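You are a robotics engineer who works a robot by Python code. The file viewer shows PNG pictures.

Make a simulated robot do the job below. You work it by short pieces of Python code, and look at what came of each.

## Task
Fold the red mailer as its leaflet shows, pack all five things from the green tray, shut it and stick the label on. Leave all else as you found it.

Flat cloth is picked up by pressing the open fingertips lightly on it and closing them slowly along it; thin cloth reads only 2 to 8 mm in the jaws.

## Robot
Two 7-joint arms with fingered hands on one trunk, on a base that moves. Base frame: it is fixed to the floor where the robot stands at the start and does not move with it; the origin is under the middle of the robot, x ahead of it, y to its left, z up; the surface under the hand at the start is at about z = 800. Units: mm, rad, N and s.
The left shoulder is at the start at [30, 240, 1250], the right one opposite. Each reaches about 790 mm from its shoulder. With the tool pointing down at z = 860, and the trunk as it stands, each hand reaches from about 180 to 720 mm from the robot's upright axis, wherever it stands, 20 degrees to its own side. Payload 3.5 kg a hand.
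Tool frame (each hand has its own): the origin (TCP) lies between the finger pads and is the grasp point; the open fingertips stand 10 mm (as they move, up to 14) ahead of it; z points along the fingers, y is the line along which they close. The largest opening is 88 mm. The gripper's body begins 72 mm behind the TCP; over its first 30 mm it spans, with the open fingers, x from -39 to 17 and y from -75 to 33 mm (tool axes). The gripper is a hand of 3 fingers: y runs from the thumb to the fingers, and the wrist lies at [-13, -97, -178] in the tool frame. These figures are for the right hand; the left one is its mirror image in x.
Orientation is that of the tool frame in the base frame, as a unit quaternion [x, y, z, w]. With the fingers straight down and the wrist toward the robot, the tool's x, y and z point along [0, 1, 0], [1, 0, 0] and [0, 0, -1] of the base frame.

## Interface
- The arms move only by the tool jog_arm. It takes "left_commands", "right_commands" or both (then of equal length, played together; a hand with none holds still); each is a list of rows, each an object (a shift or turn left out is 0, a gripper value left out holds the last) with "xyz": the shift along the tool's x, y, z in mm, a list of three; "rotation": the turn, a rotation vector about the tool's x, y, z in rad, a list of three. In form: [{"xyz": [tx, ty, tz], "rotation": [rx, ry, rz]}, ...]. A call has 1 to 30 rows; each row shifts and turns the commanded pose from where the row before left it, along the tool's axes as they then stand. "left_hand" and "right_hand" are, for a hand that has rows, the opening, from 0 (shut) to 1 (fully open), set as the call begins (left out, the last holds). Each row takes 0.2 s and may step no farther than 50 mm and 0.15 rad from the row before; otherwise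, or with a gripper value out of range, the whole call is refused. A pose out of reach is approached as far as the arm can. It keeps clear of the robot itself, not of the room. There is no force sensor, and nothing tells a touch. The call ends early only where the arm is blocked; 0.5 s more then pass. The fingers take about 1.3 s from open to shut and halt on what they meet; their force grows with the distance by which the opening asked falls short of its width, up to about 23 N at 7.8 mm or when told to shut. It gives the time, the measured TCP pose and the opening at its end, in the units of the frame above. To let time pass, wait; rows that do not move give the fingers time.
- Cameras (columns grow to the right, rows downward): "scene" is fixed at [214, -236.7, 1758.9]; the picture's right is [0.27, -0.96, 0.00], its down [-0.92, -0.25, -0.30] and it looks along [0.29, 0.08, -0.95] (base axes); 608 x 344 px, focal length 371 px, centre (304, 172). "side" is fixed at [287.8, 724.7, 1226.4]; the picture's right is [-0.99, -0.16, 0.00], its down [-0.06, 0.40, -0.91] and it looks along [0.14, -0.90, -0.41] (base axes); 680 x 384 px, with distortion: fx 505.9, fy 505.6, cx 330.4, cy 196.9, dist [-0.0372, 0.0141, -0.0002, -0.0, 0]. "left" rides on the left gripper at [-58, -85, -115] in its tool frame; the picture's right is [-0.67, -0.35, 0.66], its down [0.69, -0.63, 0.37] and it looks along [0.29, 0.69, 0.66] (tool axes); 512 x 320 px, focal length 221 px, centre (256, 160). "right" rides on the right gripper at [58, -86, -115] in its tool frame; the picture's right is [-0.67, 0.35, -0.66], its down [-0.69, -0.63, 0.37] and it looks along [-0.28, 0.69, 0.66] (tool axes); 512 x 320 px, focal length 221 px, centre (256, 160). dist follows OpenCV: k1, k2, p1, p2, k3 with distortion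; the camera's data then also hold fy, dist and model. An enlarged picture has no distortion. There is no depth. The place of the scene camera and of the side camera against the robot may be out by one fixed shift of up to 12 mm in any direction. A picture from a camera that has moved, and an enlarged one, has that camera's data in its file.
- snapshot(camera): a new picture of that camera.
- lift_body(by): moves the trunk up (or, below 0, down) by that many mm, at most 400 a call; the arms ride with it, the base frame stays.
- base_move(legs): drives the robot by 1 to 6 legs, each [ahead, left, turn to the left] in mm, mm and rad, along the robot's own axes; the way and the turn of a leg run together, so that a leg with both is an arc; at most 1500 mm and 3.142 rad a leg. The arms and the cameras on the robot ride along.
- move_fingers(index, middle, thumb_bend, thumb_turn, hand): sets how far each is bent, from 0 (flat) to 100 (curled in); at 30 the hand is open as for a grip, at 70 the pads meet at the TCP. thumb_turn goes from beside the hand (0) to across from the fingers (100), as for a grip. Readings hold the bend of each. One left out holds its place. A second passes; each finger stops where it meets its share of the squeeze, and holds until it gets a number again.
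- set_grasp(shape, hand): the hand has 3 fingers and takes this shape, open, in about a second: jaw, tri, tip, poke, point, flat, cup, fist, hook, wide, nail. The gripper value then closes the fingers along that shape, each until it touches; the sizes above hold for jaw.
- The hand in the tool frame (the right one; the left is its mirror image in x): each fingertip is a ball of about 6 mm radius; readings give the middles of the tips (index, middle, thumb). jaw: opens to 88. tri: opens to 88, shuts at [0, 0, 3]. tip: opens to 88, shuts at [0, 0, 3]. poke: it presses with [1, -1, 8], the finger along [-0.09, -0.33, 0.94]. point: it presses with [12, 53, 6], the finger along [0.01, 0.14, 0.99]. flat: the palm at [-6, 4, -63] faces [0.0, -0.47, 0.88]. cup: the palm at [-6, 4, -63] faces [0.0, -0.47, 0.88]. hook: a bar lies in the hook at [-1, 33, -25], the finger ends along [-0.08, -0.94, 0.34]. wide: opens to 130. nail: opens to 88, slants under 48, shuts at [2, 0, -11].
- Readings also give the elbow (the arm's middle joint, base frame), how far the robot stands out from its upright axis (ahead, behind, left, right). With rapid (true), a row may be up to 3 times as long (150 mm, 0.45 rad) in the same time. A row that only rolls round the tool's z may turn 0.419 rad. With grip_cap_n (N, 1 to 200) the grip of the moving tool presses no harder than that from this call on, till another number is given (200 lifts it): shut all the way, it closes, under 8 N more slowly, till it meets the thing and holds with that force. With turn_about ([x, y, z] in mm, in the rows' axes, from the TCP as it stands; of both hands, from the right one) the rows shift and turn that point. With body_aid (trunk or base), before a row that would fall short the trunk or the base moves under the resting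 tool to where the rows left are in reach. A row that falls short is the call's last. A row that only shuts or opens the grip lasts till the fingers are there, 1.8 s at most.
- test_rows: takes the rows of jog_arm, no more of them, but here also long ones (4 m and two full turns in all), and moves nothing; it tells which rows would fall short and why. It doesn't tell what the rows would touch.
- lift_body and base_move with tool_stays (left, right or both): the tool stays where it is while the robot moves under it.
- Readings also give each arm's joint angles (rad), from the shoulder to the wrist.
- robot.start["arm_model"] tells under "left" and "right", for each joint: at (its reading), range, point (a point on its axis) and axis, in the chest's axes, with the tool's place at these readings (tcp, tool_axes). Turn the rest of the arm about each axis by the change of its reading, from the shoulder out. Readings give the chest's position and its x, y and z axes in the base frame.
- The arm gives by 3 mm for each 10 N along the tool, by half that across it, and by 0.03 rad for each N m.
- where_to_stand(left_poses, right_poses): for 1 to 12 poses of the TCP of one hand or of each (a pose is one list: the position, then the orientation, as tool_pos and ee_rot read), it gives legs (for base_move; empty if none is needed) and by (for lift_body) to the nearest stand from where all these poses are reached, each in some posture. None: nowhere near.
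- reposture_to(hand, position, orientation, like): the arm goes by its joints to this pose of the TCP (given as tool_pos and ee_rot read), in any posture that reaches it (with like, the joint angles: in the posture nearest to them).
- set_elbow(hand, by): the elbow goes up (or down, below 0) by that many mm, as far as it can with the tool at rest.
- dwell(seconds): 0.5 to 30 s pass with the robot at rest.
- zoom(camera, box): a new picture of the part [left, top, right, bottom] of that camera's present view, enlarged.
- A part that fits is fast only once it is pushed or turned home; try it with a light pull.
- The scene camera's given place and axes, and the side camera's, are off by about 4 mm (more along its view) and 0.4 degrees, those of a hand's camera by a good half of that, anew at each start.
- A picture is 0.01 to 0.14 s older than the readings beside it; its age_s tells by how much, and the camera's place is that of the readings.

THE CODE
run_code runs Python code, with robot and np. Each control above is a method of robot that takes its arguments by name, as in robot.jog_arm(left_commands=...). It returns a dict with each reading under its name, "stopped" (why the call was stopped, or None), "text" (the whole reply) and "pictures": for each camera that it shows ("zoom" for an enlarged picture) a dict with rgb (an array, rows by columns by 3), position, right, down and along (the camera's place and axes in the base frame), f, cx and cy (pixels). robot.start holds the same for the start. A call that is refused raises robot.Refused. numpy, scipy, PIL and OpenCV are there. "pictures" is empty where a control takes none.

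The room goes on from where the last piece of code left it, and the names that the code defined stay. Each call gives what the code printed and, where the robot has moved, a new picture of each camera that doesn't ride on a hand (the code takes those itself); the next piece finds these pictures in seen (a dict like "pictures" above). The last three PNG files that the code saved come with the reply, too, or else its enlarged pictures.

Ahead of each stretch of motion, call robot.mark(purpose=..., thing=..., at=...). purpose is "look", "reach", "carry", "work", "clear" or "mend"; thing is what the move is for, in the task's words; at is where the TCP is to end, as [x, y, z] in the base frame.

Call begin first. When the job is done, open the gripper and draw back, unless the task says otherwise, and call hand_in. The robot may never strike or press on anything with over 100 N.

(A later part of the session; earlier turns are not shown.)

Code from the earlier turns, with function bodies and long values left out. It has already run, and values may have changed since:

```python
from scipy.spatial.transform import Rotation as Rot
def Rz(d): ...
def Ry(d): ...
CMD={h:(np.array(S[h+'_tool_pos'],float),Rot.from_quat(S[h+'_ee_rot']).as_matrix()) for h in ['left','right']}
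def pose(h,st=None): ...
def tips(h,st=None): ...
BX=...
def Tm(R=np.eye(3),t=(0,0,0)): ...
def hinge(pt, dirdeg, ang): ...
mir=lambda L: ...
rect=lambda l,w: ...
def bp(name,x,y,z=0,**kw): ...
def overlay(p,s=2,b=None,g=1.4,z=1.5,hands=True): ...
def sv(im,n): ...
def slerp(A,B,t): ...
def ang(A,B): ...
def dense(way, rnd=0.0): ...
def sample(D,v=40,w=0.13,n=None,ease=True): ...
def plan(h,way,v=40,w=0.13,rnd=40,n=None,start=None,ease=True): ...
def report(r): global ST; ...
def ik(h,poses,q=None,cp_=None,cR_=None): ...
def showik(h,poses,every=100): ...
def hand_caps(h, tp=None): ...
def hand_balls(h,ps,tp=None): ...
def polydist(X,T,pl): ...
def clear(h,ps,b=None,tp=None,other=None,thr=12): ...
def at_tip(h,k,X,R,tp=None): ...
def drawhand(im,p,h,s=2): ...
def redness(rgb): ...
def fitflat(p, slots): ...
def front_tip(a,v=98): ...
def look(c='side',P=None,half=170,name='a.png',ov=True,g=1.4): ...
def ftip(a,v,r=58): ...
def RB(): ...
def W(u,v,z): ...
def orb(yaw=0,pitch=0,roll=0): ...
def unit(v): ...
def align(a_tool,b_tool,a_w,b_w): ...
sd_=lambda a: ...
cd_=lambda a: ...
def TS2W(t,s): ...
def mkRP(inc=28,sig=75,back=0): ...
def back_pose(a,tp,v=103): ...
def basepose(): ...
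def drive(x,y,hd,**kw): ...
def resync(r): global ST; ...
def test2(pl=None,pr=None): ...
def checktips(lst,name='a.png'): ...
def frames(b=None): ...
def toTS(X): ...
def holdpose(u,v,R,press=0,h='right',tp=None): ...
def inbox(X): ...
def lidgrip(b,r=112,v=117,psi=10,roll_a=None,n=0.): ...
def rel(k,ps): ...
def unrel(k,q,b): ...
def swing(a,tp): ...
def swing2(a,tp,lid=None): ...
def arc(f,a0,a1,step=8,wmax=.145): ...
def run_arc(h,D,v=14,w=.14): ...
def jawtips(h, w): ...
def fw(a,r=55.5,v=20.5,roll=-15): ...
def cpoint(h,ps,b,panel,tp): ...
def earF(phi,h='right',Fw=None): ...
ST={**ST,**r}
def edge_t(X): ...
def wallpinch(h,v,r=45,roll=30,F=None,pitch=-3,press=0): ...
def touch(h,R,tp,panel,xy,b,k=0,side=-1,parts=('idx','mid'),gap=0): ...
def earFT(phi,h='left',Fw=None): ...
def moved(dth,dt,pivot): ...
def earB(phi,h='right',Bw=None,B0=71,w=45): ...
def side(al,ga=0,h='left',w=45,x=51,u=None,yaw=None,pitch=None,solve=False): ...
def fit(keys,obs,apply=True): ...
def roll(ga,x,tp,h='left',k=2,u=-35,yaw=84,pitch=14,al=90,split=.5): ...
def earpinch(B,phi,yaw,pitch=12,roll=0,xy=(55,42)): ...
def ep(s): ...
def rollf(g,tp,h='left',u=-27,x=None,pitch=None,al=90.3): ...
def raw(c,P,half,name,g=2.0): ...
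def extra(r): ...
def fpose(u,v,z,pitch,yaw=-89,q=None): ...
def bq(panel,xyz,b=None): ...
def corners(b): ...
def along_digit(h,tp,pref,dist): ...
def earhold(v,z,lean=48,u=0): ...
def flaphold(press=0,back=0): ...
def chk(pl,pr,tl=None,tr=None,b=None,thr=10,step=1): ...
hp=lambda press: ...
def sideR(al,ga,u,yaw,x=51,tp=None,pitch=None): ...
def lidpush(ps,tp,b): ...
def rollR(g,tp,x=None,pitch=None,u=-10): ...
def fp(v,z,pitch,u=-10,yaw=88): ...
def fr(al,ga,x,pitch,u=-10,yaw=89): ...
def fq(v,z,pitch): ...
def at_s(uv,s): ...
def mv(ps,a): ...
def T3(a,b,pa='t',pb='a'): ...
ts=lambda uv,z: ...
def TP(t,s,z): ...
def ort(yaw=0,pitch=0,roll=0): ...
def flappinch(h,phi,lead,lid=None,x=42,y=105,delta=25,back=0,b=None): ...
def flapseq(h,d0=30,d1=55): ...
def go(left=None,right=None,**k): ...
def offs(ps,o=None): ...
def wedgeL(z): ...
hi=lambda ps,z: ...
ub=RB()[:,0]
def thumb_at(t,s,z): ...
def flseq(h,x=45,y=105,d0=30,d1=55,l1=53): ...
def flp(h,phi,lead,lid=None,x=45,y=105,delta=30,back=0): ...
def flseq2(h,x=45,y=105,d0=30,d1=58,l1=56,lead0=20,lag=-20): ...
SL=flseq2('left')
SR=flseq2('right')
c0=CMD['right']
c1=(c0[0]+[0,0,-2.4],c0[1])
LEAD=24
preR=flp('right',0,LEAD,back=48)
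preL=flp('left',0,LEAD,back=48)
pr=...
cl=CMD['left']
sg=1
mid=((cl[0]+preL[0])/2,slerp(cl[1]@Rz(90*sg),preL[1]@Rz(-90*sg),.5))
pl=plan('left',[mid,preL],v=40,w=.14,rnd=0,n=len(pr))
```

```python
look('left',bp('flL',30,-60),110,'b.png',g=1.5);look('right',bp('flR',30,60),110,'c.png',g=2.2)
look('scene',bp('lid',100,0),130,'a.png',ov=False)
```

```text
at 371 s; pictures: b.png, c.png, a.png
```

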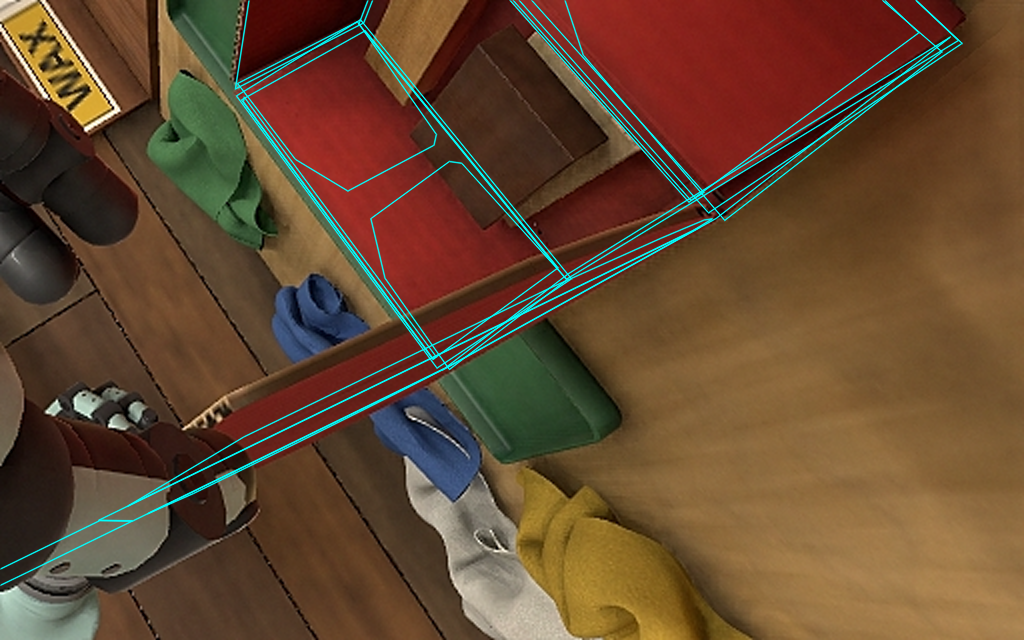

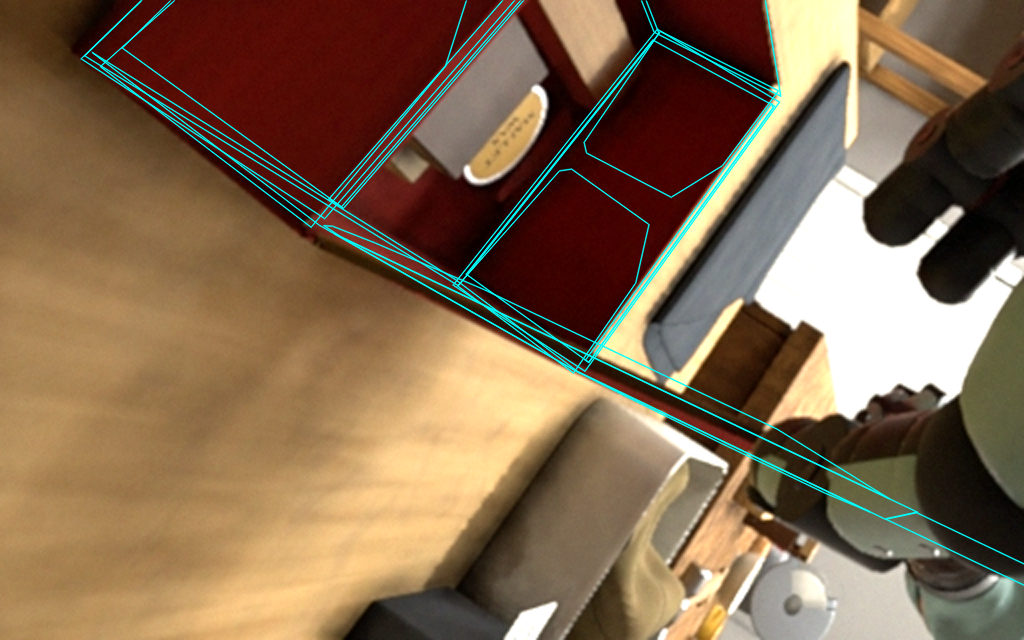

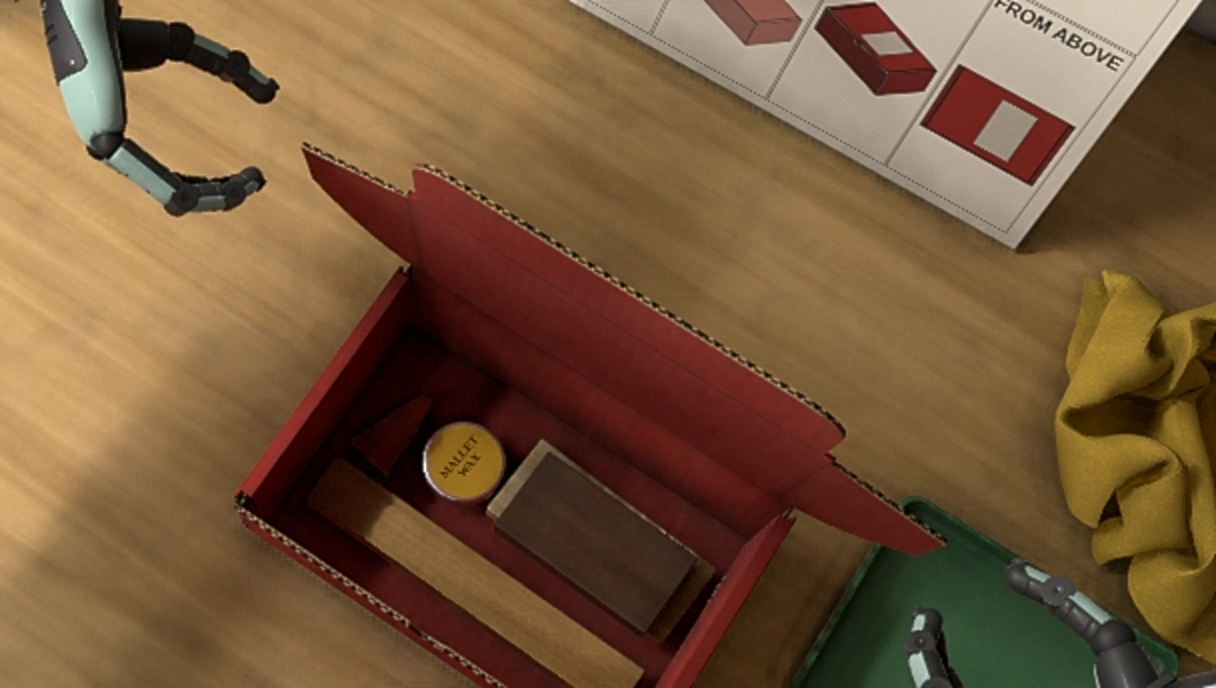

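```python
obs=[('b','flL',(63,-120,0),(232,400)),('b','base',(77.5,124.2,-1.5),(966,20)),('c','base',(77.5,-124.2,-1.5),(73,49)),('c','B',(73,-120.3,-1.5),(308,240)),
('a','flL',(63,-120,0),(305,146)),('a','flR',(63,120,0),(945,542)),('a','oL',(74,77.5,-1.5),(236,497)),('a','oL',(74,-77.5,-1.5),(400,267)),('a','oR',(74,77.5,-1.5),(796,514))]
print(BX['x'],BX['y'],BX['th'])
fit(['x','y','th','lid'],obs)
look('left',bp('flL',30,-60),130,'b.png',g=1.5);look('right',bp('flR',30,60),130,'c.png',g=2.2)
look('scene',bp('lid',60,0),160,'a.png')
```

```text
442.5493228551222 -259.82973876315447 -0.33832502078837945
{'x': 441.9, 'y': -259.9, 'th': -0.323, 'lid': 10.6} res mm [3.9 1.3 2.5 0.3 1.3 0.8 1.5 2.  3. ]
at 371 s; pictures: b.png, c.png, a.png
```

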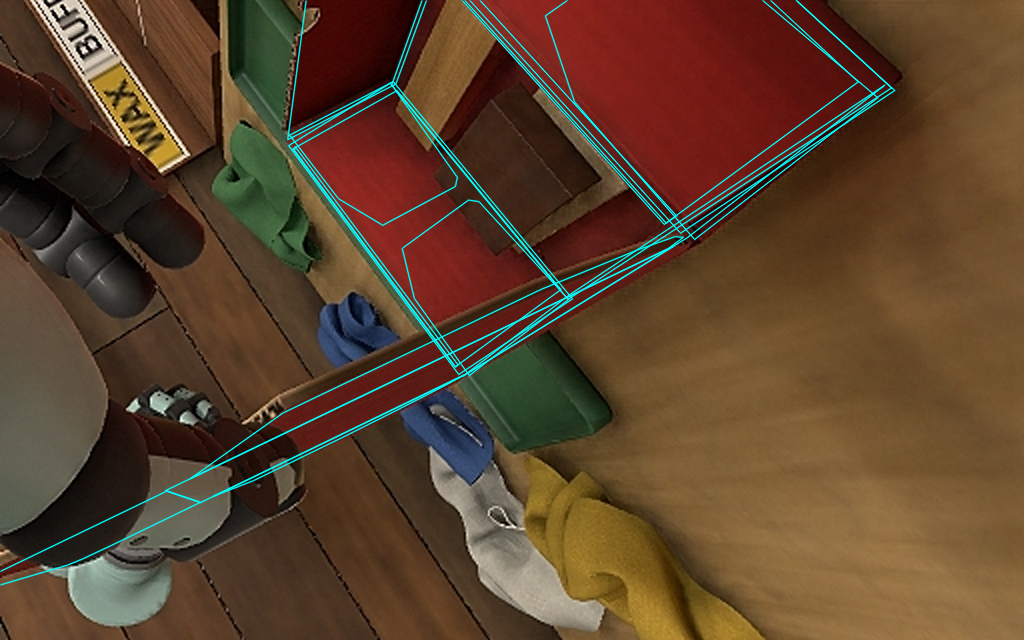

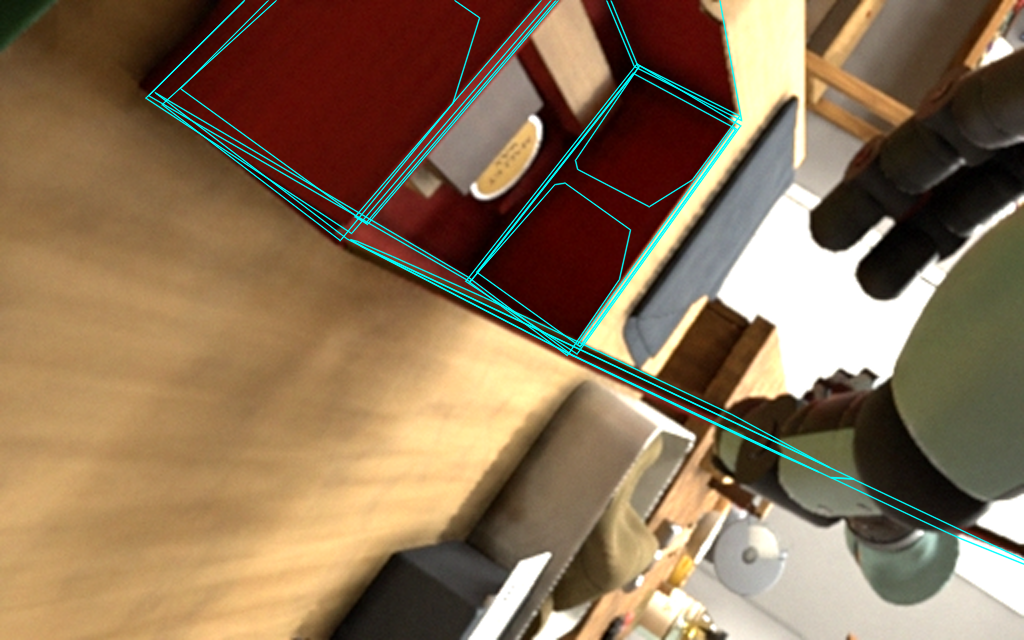

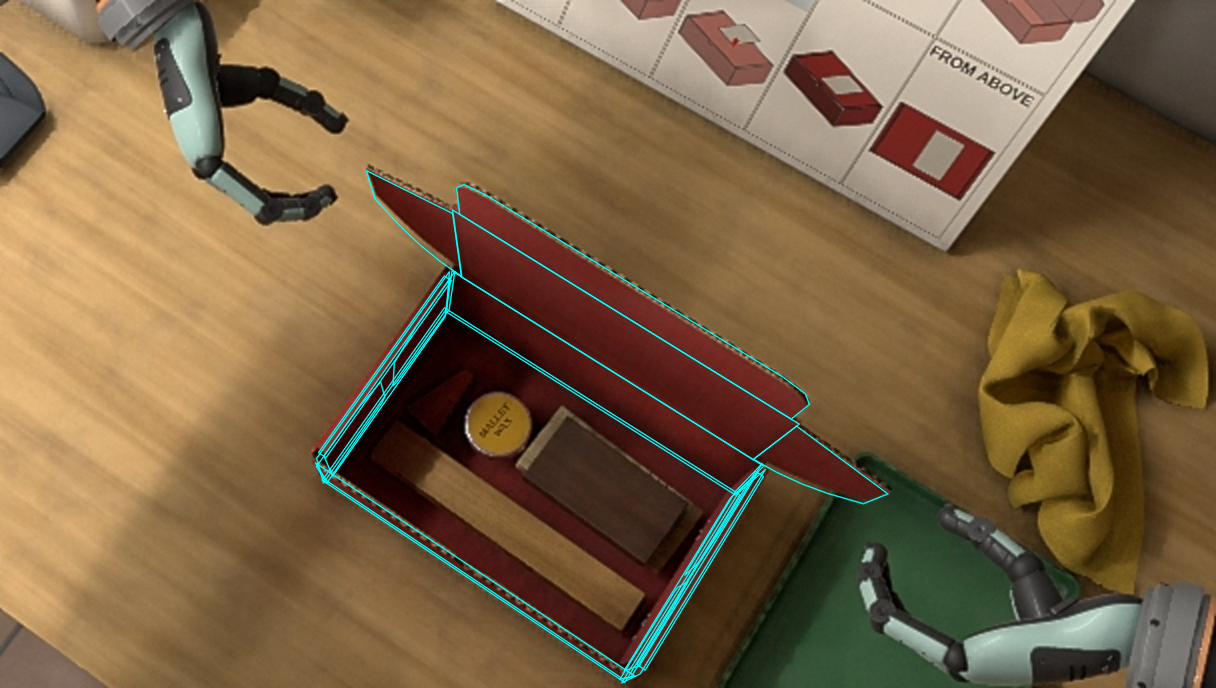

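```python
ub=RB()[:,0];vb=RB()[:,1]
oL_=np.array([-.4,-1.5,-1.]);oR_=np.array([.6,1.9,-1.3])
gl=offs(flp('left',0,LEAD),oL_-1.0*ub);gr=offs(flp('right',0,LEAD),oR_)
pl=plan('left',[gl],v=16,n=5);pr=plan('right',[gr],v=16,n=5)
chk(pl,pr,thr=9)
robot.mark(purpose='reach',thing="lid's side flaps",at=gr[0].tolist())
r=go(left=pl,right=pr,quiet=True)
r=go(left=[gl],right=[gr],lh=0,rh=0,grip_cap_n=16)
print(ST['left_fingertips'],ST['right_fingertips'])
look('scene',bp('lid',60,0),160,'a.png')
look('left',pose('left')[0],90,'b.png',g=1.5);look('right',pose('right')[0],90,'c.png',g=2.2)
```

```text
2 L  | R flR:th3 6.8
left pos [ 555.1 -131.1  982.1] err [ 0.61 -0.03  3.42] rot [-0.01, -0.0, -0.006] w 1.7 bend [71.0, 70.0, 69.0, 100.0] elbow [386.4, 196.7, 1108.4]
right pos [ 452.5 -431.7  977.6] err [-2.69 -1.25 -0.78] rot [0.002, 0.004, -0.001] w 0.6 bend [71.0, 70.0, 68.0, 100.0] elbow [162.5, -541.9, 1218.7]
t 374.6 chest [-4.9, -66.0, 1230.9]
[[-8.2, 3.0, 2.2], [8.7, 6.9, 3.2], [0.4, -6.0, 2.4]] [[6.5, 1.5, 1.8], [-9.8, 4.7, 4.2], [0.1, -8.1, 2.0]]
at 375 s; pictures: scene, side, a.png, b.png, c.png
```

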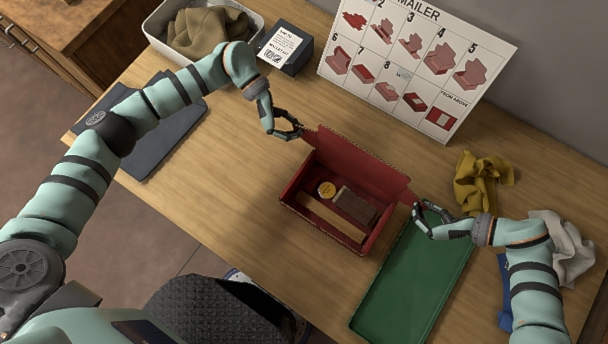

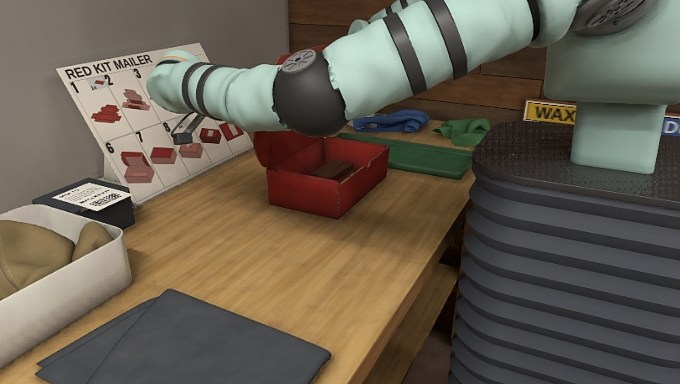

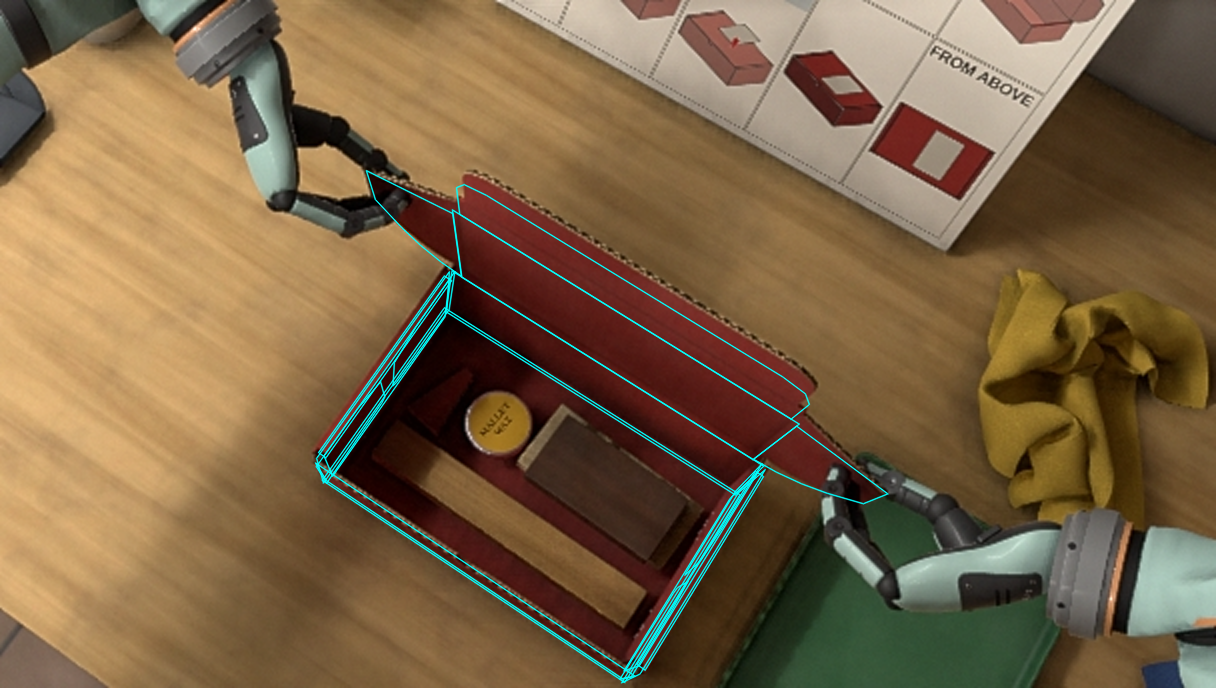

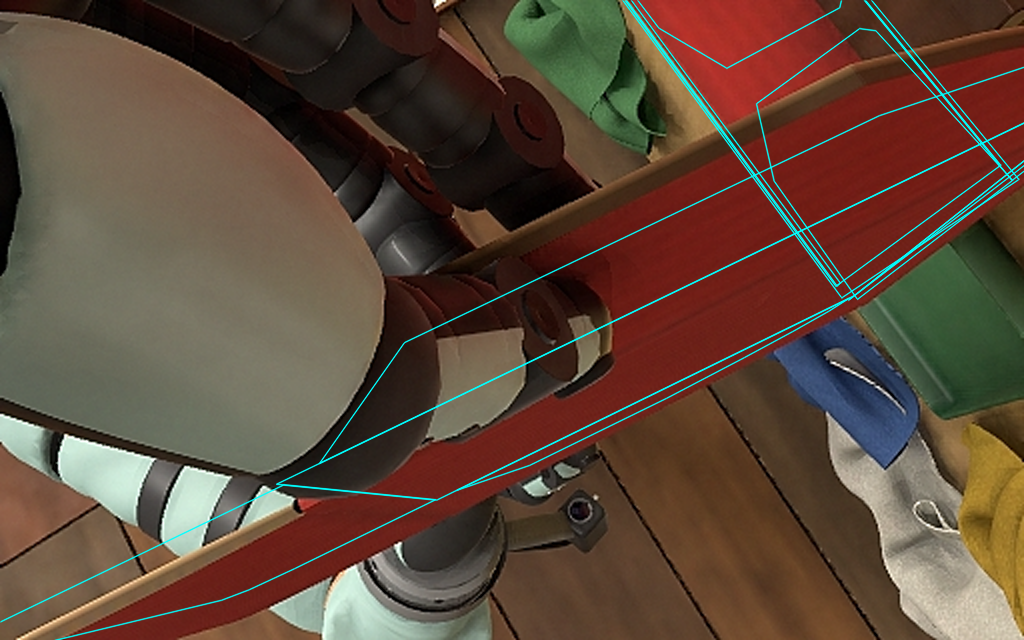

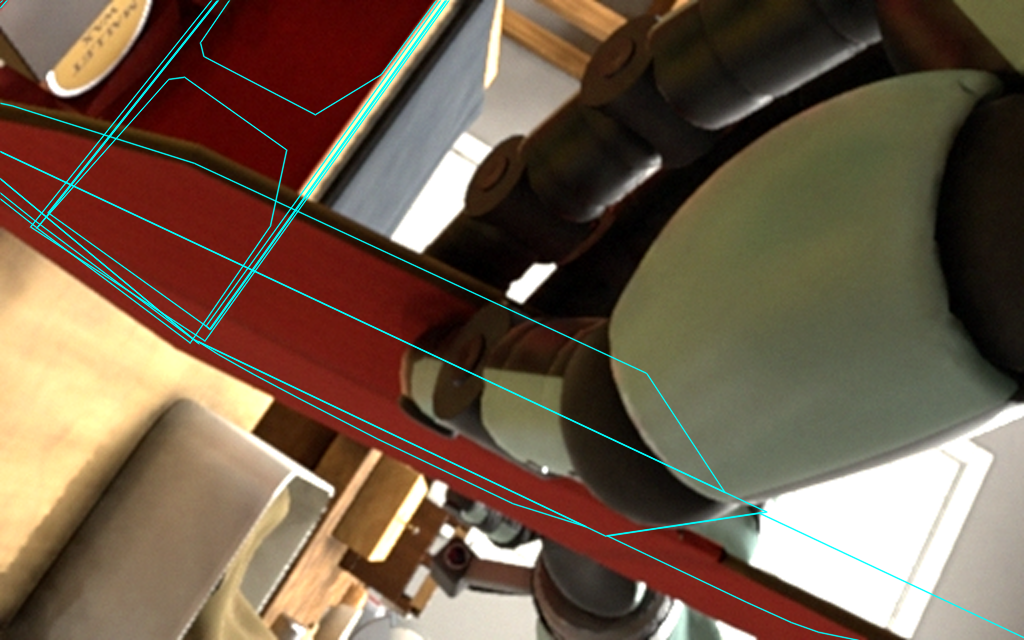

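```python
def foldpose(h,phi,lid,de=30,lag=-20):
    return offs(flp(h,phi,LEAD+(lag-LEAD)*min(phi,97)/97,lid=lid,delta=de),oL_ if h=='left' else oR_)
ph=[5,11,18,26,34,42,50,58,66,74,82,89,94,97]
L0=BX['lid']-1.0
pl=[foldpose('left',p,L0) for p in ph];pr=[foldpose('right',p,L0) for p in ph]
print([round(ang(a[1],b[1]),3) for a,b in zip([CMD['left']]+pl[:-1],pl)])
robot.mark(purpose='work',thing="fold the lid's side flaps in",at=pr[-1][0].tolist())
r=go(left=pl,right=pr)
print(ST['left_fingertips'],ST['right_fingertips'],ST['left_joint angles'],ST['right_joint angles'])
BX.update(flL=97,flR=97,lid=L0)
look('scene',bp('lid',60,0),160,'a.png')
look('left',W(30,110,130),120,'b.png',g=1.5);look('right',W(30,-110,130),120,'c.png',g=2.2)
```

```text
[np.float64(0.051), np.float64(0.057), np.float64(0.067), np.float64(0.076), np.float64(0.076), np.float64(0.076), np.float64(0.076), np.float64(0.076), np.float64(0.076), np.float64(0.076), np.float64(0.076), np.float64(0.067), np.float64(0.048), np.float64(0.029)]
left pos [ 498.4 -164.6  975.8] err [0.99 2.17 1.81] rot [-0.004, -0.006, -0.0] w 1.1 bend [70.0, 71.0, 69.0, 100.0] elbow [267.4, 235.5, 990.6]
right pos [ 427.8 -370.   973.2] err [-2.37 -2.74 -0.49] rot [-0.001, 0.005, -0.007] w 1.9 bend [71.0, 71.0, 68.0, 100.0] elbow [28.2, -591.3, 1149.8]
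t 377.9 chest [-6.9, -65.5, 1231.8]
[[-7.6, 4.5, 2.5], [9.9, 4.4, 2.0], [-1.6, -5.6, 1.6]] [[5.8, 5.0, 3.3], [-7.6, 2.4, 2.2], [2.3, -5.2, 1.8]] [0.386, 0.532, -0.494, 1.958, -2.478, 0.815, 1.384] [0.737, 1.182, -1.089, 1.993, 0.461, -0.127, -0.545]
at 378 s; pictures: scene, side, a.png, b.png, c.png
```

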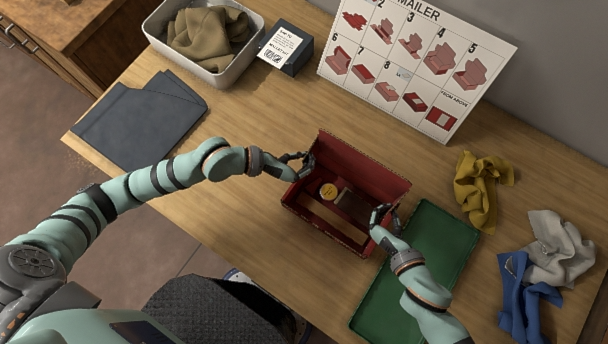

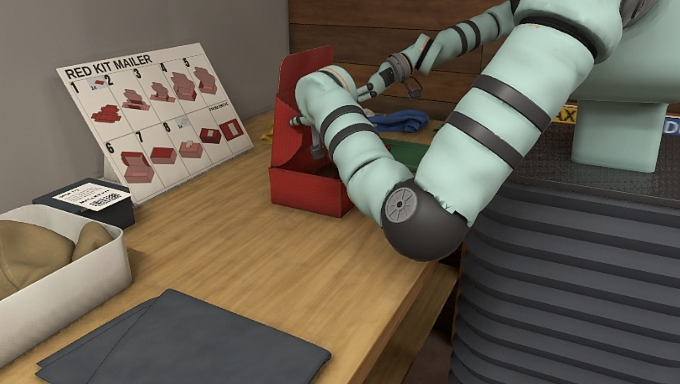

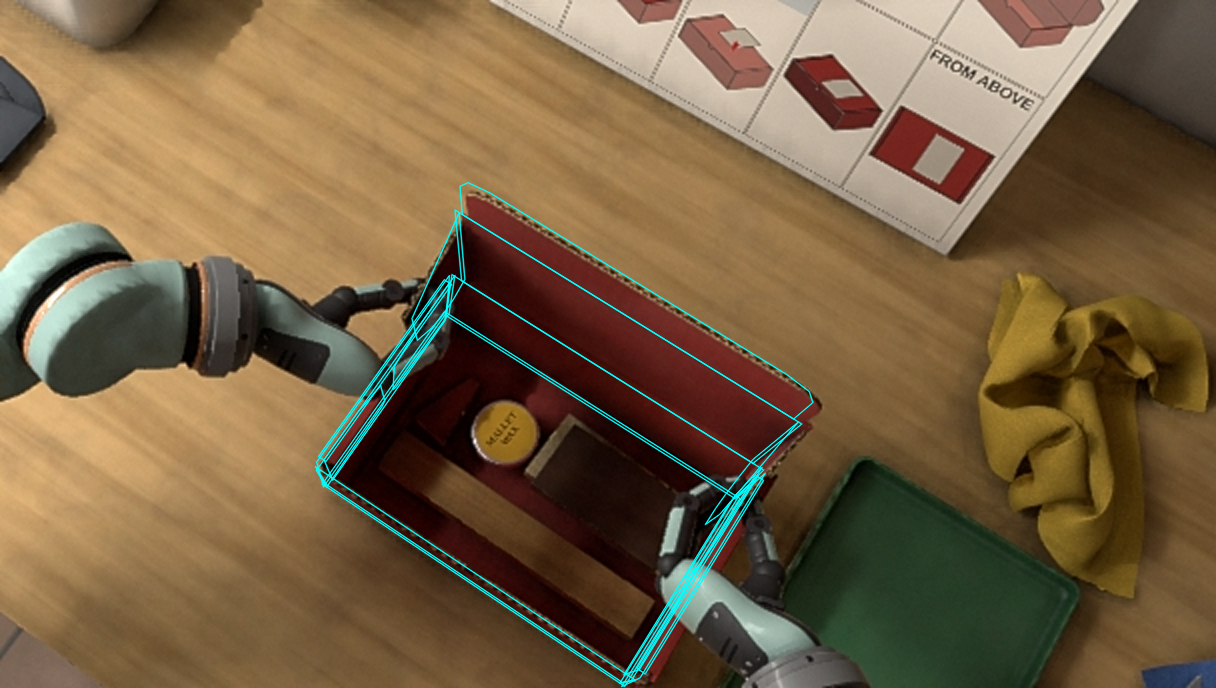

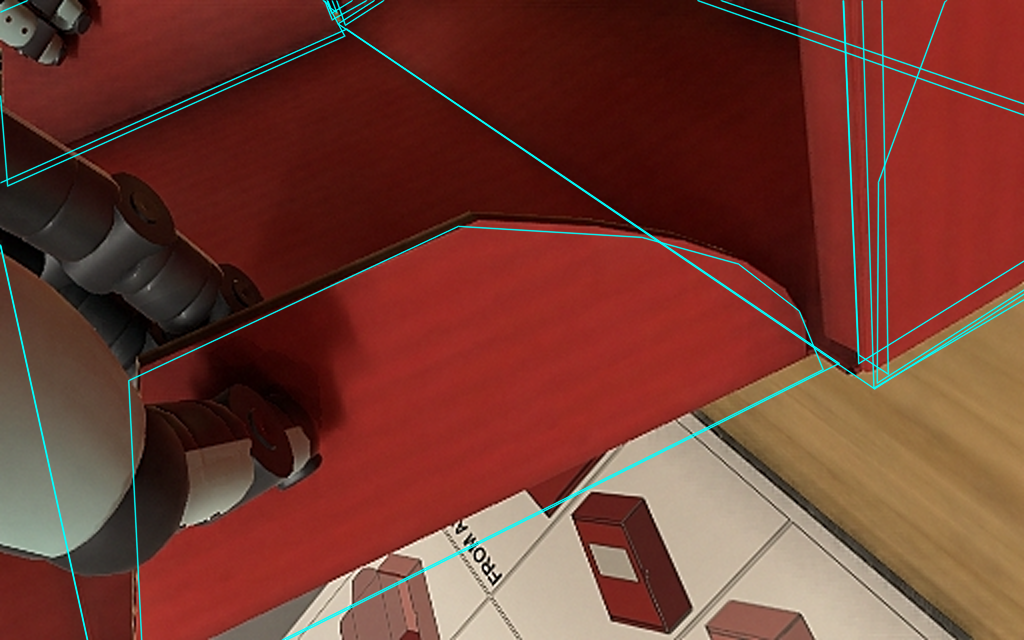

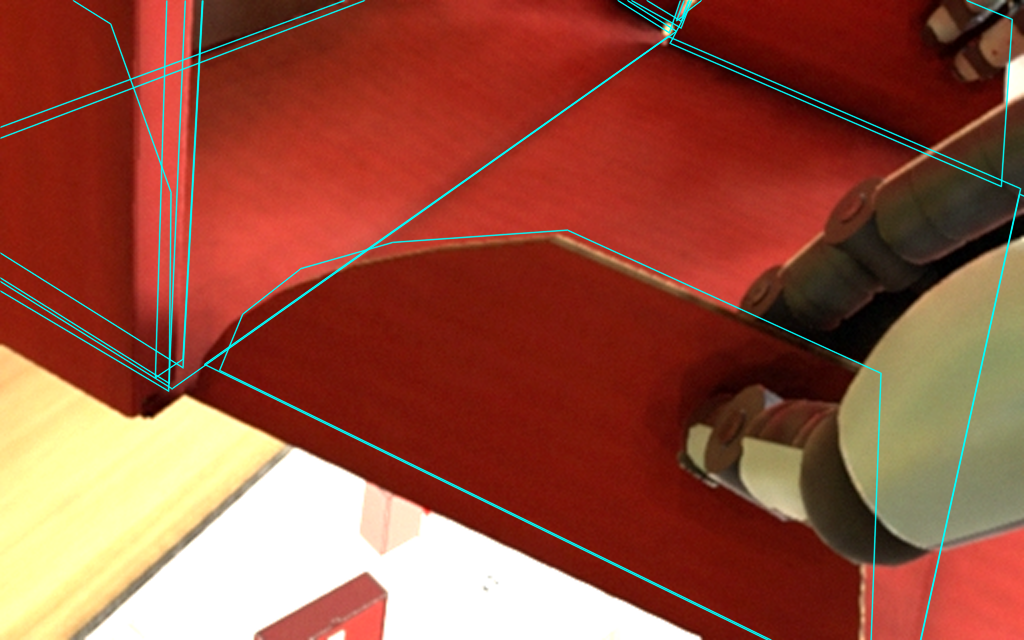

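```python
look('scene',W(10,0,90),175,'a.png',ov=False)
look('left',W(30,110,120),150,'b.png',g=1.7,ov=False);look('right',W(30,-110,120),150,'c.png',g=2.2,ov=False)
```

```text
at 378 s; pictures: a.png, b.png, c.png
```

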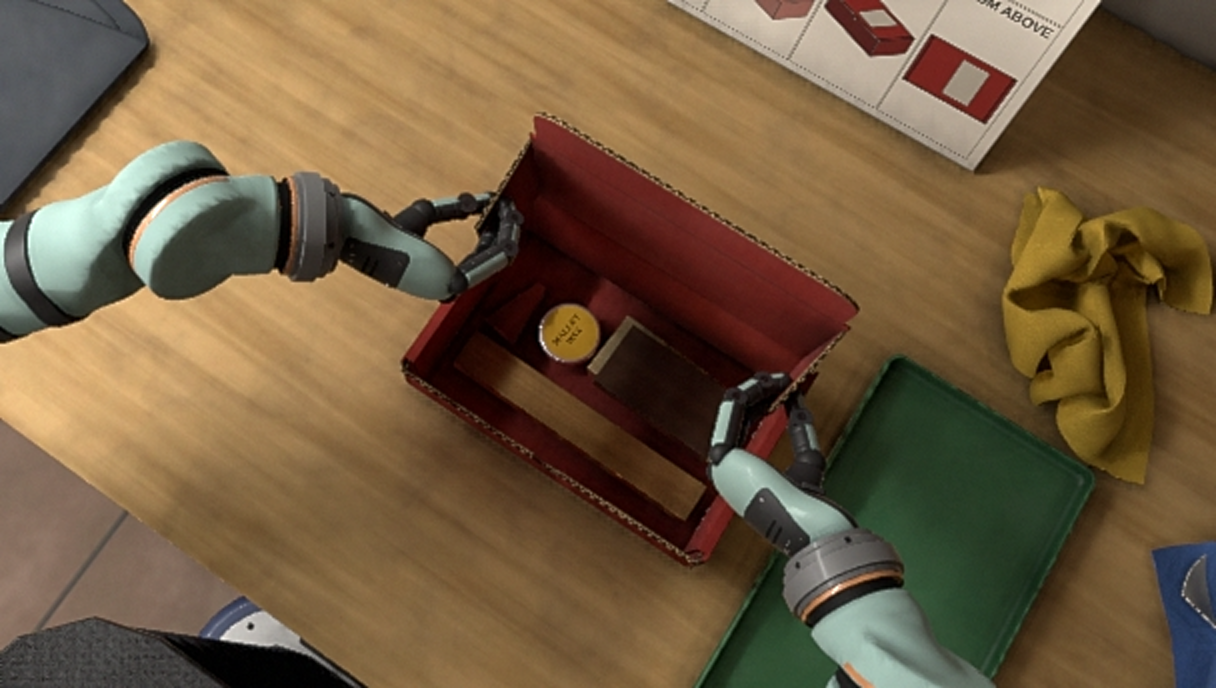

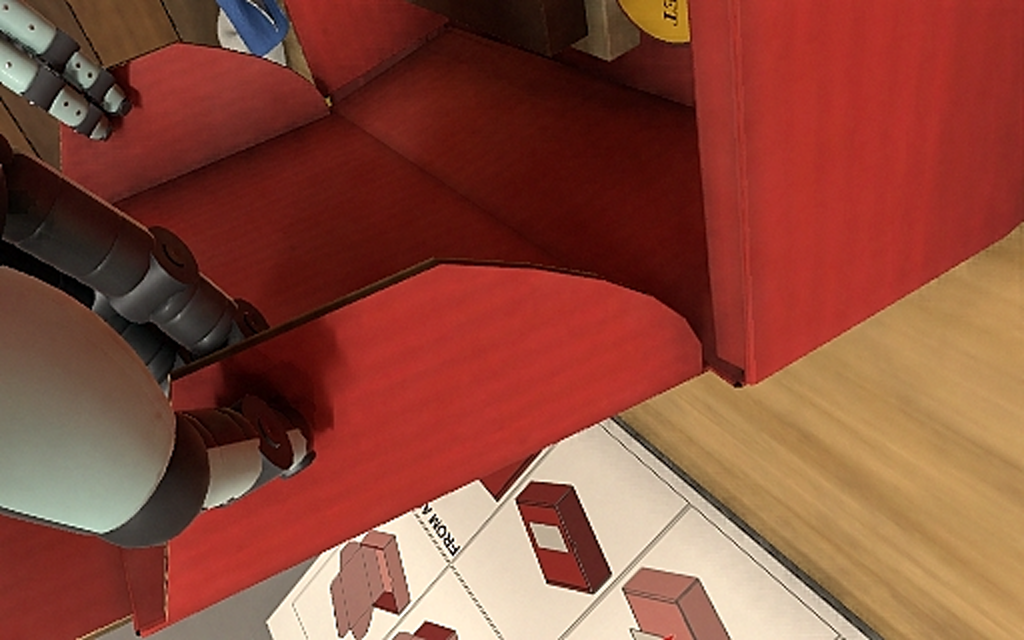

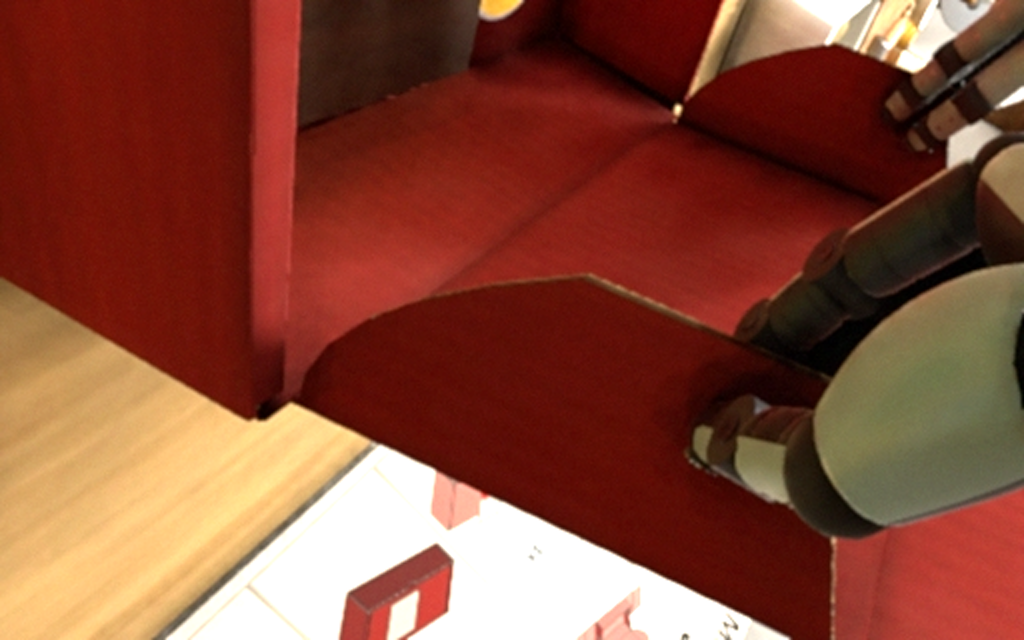

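```python
obs=[('a','oL',(74,77.5,-1.5),(402,363)),('a','oR',(74,-77.5,-1.5),(705,562)),('a','oR',(74,77.5,-1.5),(817,370)),('a','flL',(63,-120,0),(478,228)),('a','flR',(63,120,0),(772,410)),
('a','lid',(150,112.5,0),(532,133)),('a','lid',(150,-112.5,0),(848,326)),
('b','flL',(63,-64,0),(435,260)),('b','flL',(63,-120,0),(170,375)),('b','flL',(0,-143,-1.5),(167,622)),('b','oL',(74,-77.5,-1.5),(752,384)),('b','flR',(63,64,0),(178,42)),
('c','flR',(63,64,0),(590,276)),('c','oR',(74,77.5,-1.5),(248,418)),('c','flL',(63,-64,0),(835,44))]
fit(['x','y','th','lid','flL','flR'],obs)
for h,k in(('left','flL'),('right','flR')):
    T=np.linalg.inv(frames()[k]);print(h,inbox(pose(h)[0]),[(T@np.r_[x,1])[:3] for x in tips(h)])
look('left',W(30,110,120),150,'b.png',g=1.7);look('right',W(30,-110,120),150,'c.png',g=2.2)
```

```text
{'x': 440.5, 'y': -265.1, 'th': -0.3123, 'lid': 10.3, 'flL': 91.0, 'flR': 99.9} res mm [1.6 0.5 2.7 1.2 0.9 2.3 0.8 0.9 2.7 4.1 1.5 2.2 1.5 1.2 0.3]
left [ 24.26 113.48 175.8 ] [array([ 46.8 , -99.66,   2.23]), array([  38.64, -115.03,    4.18]), array([  42.08, -105.25,   -7.  ])]
right [  20.18 -103.68  173.2 ] [array([51.23, 98.69,  4.94]), array([ 44.73, 110.75,   4.75]), array([ 46.95, 102.47,  -4.33])]
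at 378 s; pictures: b.png, c.png
```

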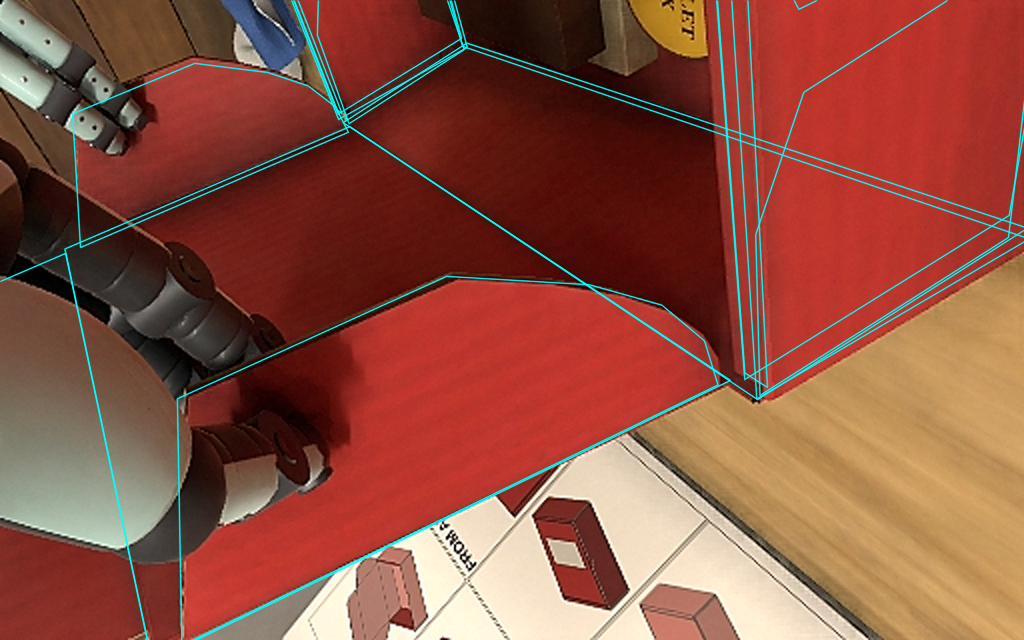

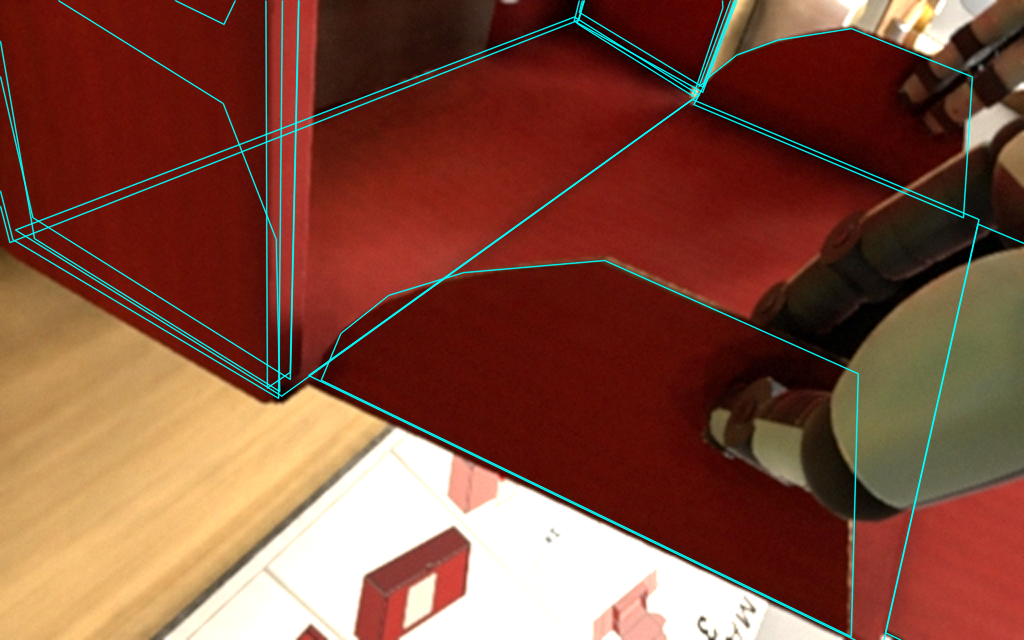

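```python
ub=RB()[:,0];vb=RB()[:,1]
ST0={h:pose(h) for h in('left','right')};CM0={h:CMD[h] for h in('left','right')};B0=dict(BX)
def lowpose(h,lid,phi,dde):
    k='flL' if h=='left' else 'flR';g=1 if h=='right' else -1
    T0=frames(B0)[k];T1=frames({**B0,'lid':lid,k:phi})[k]
    Pc=ST0[h][0]+ST0[h][1]@[0,0,2.5]
    Pn=(T1@np.linalg.inv(T0)@np.r_[Pc,1])[:3]
    Tl0=frames(B0)['lid'][:3,:3];Tl1=frames({**B0,'lid':lid})['lid'][:3,:3]
    Rl=Tl1@Tl0.T
    Rn=Rot.from_rotvec(vb*np.radians(dde)).as_matrix()@Rl@CM0[h][1]
    return (Pn-Rn@[0,0,2.5]+(CM0[h][0]-ST0[h][0]),Rn)
def lowseq(h,lids):
    out=[]
    for l in lids:
        f=(l-B0['lid'])/(56-B0['lid']);k='flL' if h=='left' else 'flR'
        phi=B0[k]+((97.5 if h=='left' else 99.5)-B0[k])*min(1,f*5)
        out.append((lowpose(h,l,phi,27*f),{'lid':l,k:phi}))
    return out
lids=[12,15,19,23,27,30,33,37,41,45,49,52,55,56]
SL=lowseq('left',lids);SR=lowseq('right',lids)
for (a,b),(c,d) in list(zip(SL,SR))[1::2]:
    bb={**b,**d};print(bb['lid'],inbox(a[0]),RB().T@a[1][:,2],'|',clear('left',a,bb,None,thr=22),'|',inbox(c[0]),clear('right',c,bb,None,thr=22))
print(test2([s[0] for s in SL],[s[0] for s in SR]))
```

```text
15 [ 15.9  108.63 169.11] [ 0.9  -0.2  -0.38] | flL:idx3 -3.5 | [  13.65 -100.53  168.44] flR:th3 -7.1
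23 [  3.32 106.34 159.42] [ 0.92 -0.2  -0.32] | flL:idx3 -3.9 | [   1.33 -100.69  158.17] flR:th3 -7.1
30 [ -6.65 106.34 149.53] [ 0.94 -0.2  -0.28] | flL:idx3 -4.0 | [  -8.18 -100.69  147.86] flR:th3 -7.1
37 [-15.34 106.34 138.5 ] [ 0.95 -0.2  -0.23] | flL:idx3 -4.1 | [ -16.36 -100.69  136.47] flR:th3 -7.0
45 [-23.56 106.34 124.71] [ 0.96 -0.2  -0.18] | flL:idx3 -4.1 | [ -23.95 -100.69  122.34] flR:th3 -7.0
52 [-29.12 106.34 111.81] [ 0.97 -0.2  -0.13] | flL:idx3 -4.2 | [ -28.93 -100.69  109.22] flR:th3 -7.0
56 [-31.59 106.34 104.16] [ 0.97 -0.2  -0.1 ] | F:idx1 15.4; flL:idx3 -4.2; oL:th2 21.4; sL:idx3 17.6; iL:idx3 18.0 | [ -31.05 -100.69  101.48] F:idx1 13.5; flR:th3 -7.0; eFR:th1 21.0; oR:th1 17.0; sR:th1 15.8; iR:th2 17.9
every row is in reach
at 378 s; pictures: scene, side
```

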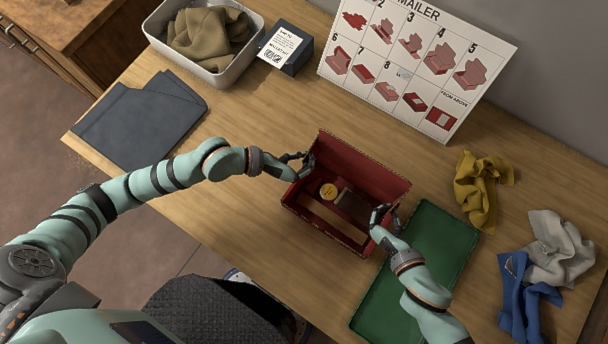

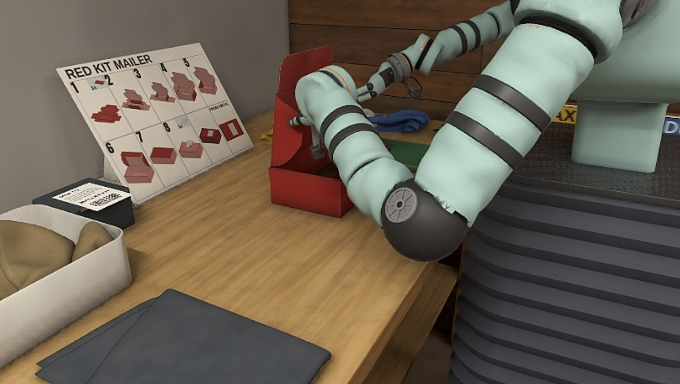

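```python
robot.mark(purpose='work',thing='lower the lid with its side flaps inside',at=SR[-1][0][0].tolist())
r=go(left=[s[0] for s in SL[:7]],right=[s[0] for s in SR[:7]])
BX.update(lid=33,flL=97.5,flR=99.5)
look('scene',W(10,0,90),175,'a.png')
look('left',W(30,110,100),150,'b.png',g=1.7);look('right',W(30,-110,100),150,'c.png',g=2.2)
```

```text
left pos [ 463.8 -157.   948.6] err [0.7  3.7  3.66] rot [-0.009, 0.002, 0.004] w 0.7 bend [70.0, 71.0, 69.0, 100.0] elbow [215.7, 247.4, 967.7]
right pos [ 395.5 -358.8  943.5] err [-2.73 -1.49  0.4 ] rot [-0.004, 0.0, -0.005] w 1.6 bend [71.0, 72.0, 68.0, 100.0] elbow [-25.0, -569.8, 1082.0]
t 379.8 chest [-8.7, -64.9, 1232.8]
at 380 s; pictures: scene, side, a.png, b.png, c.png
```

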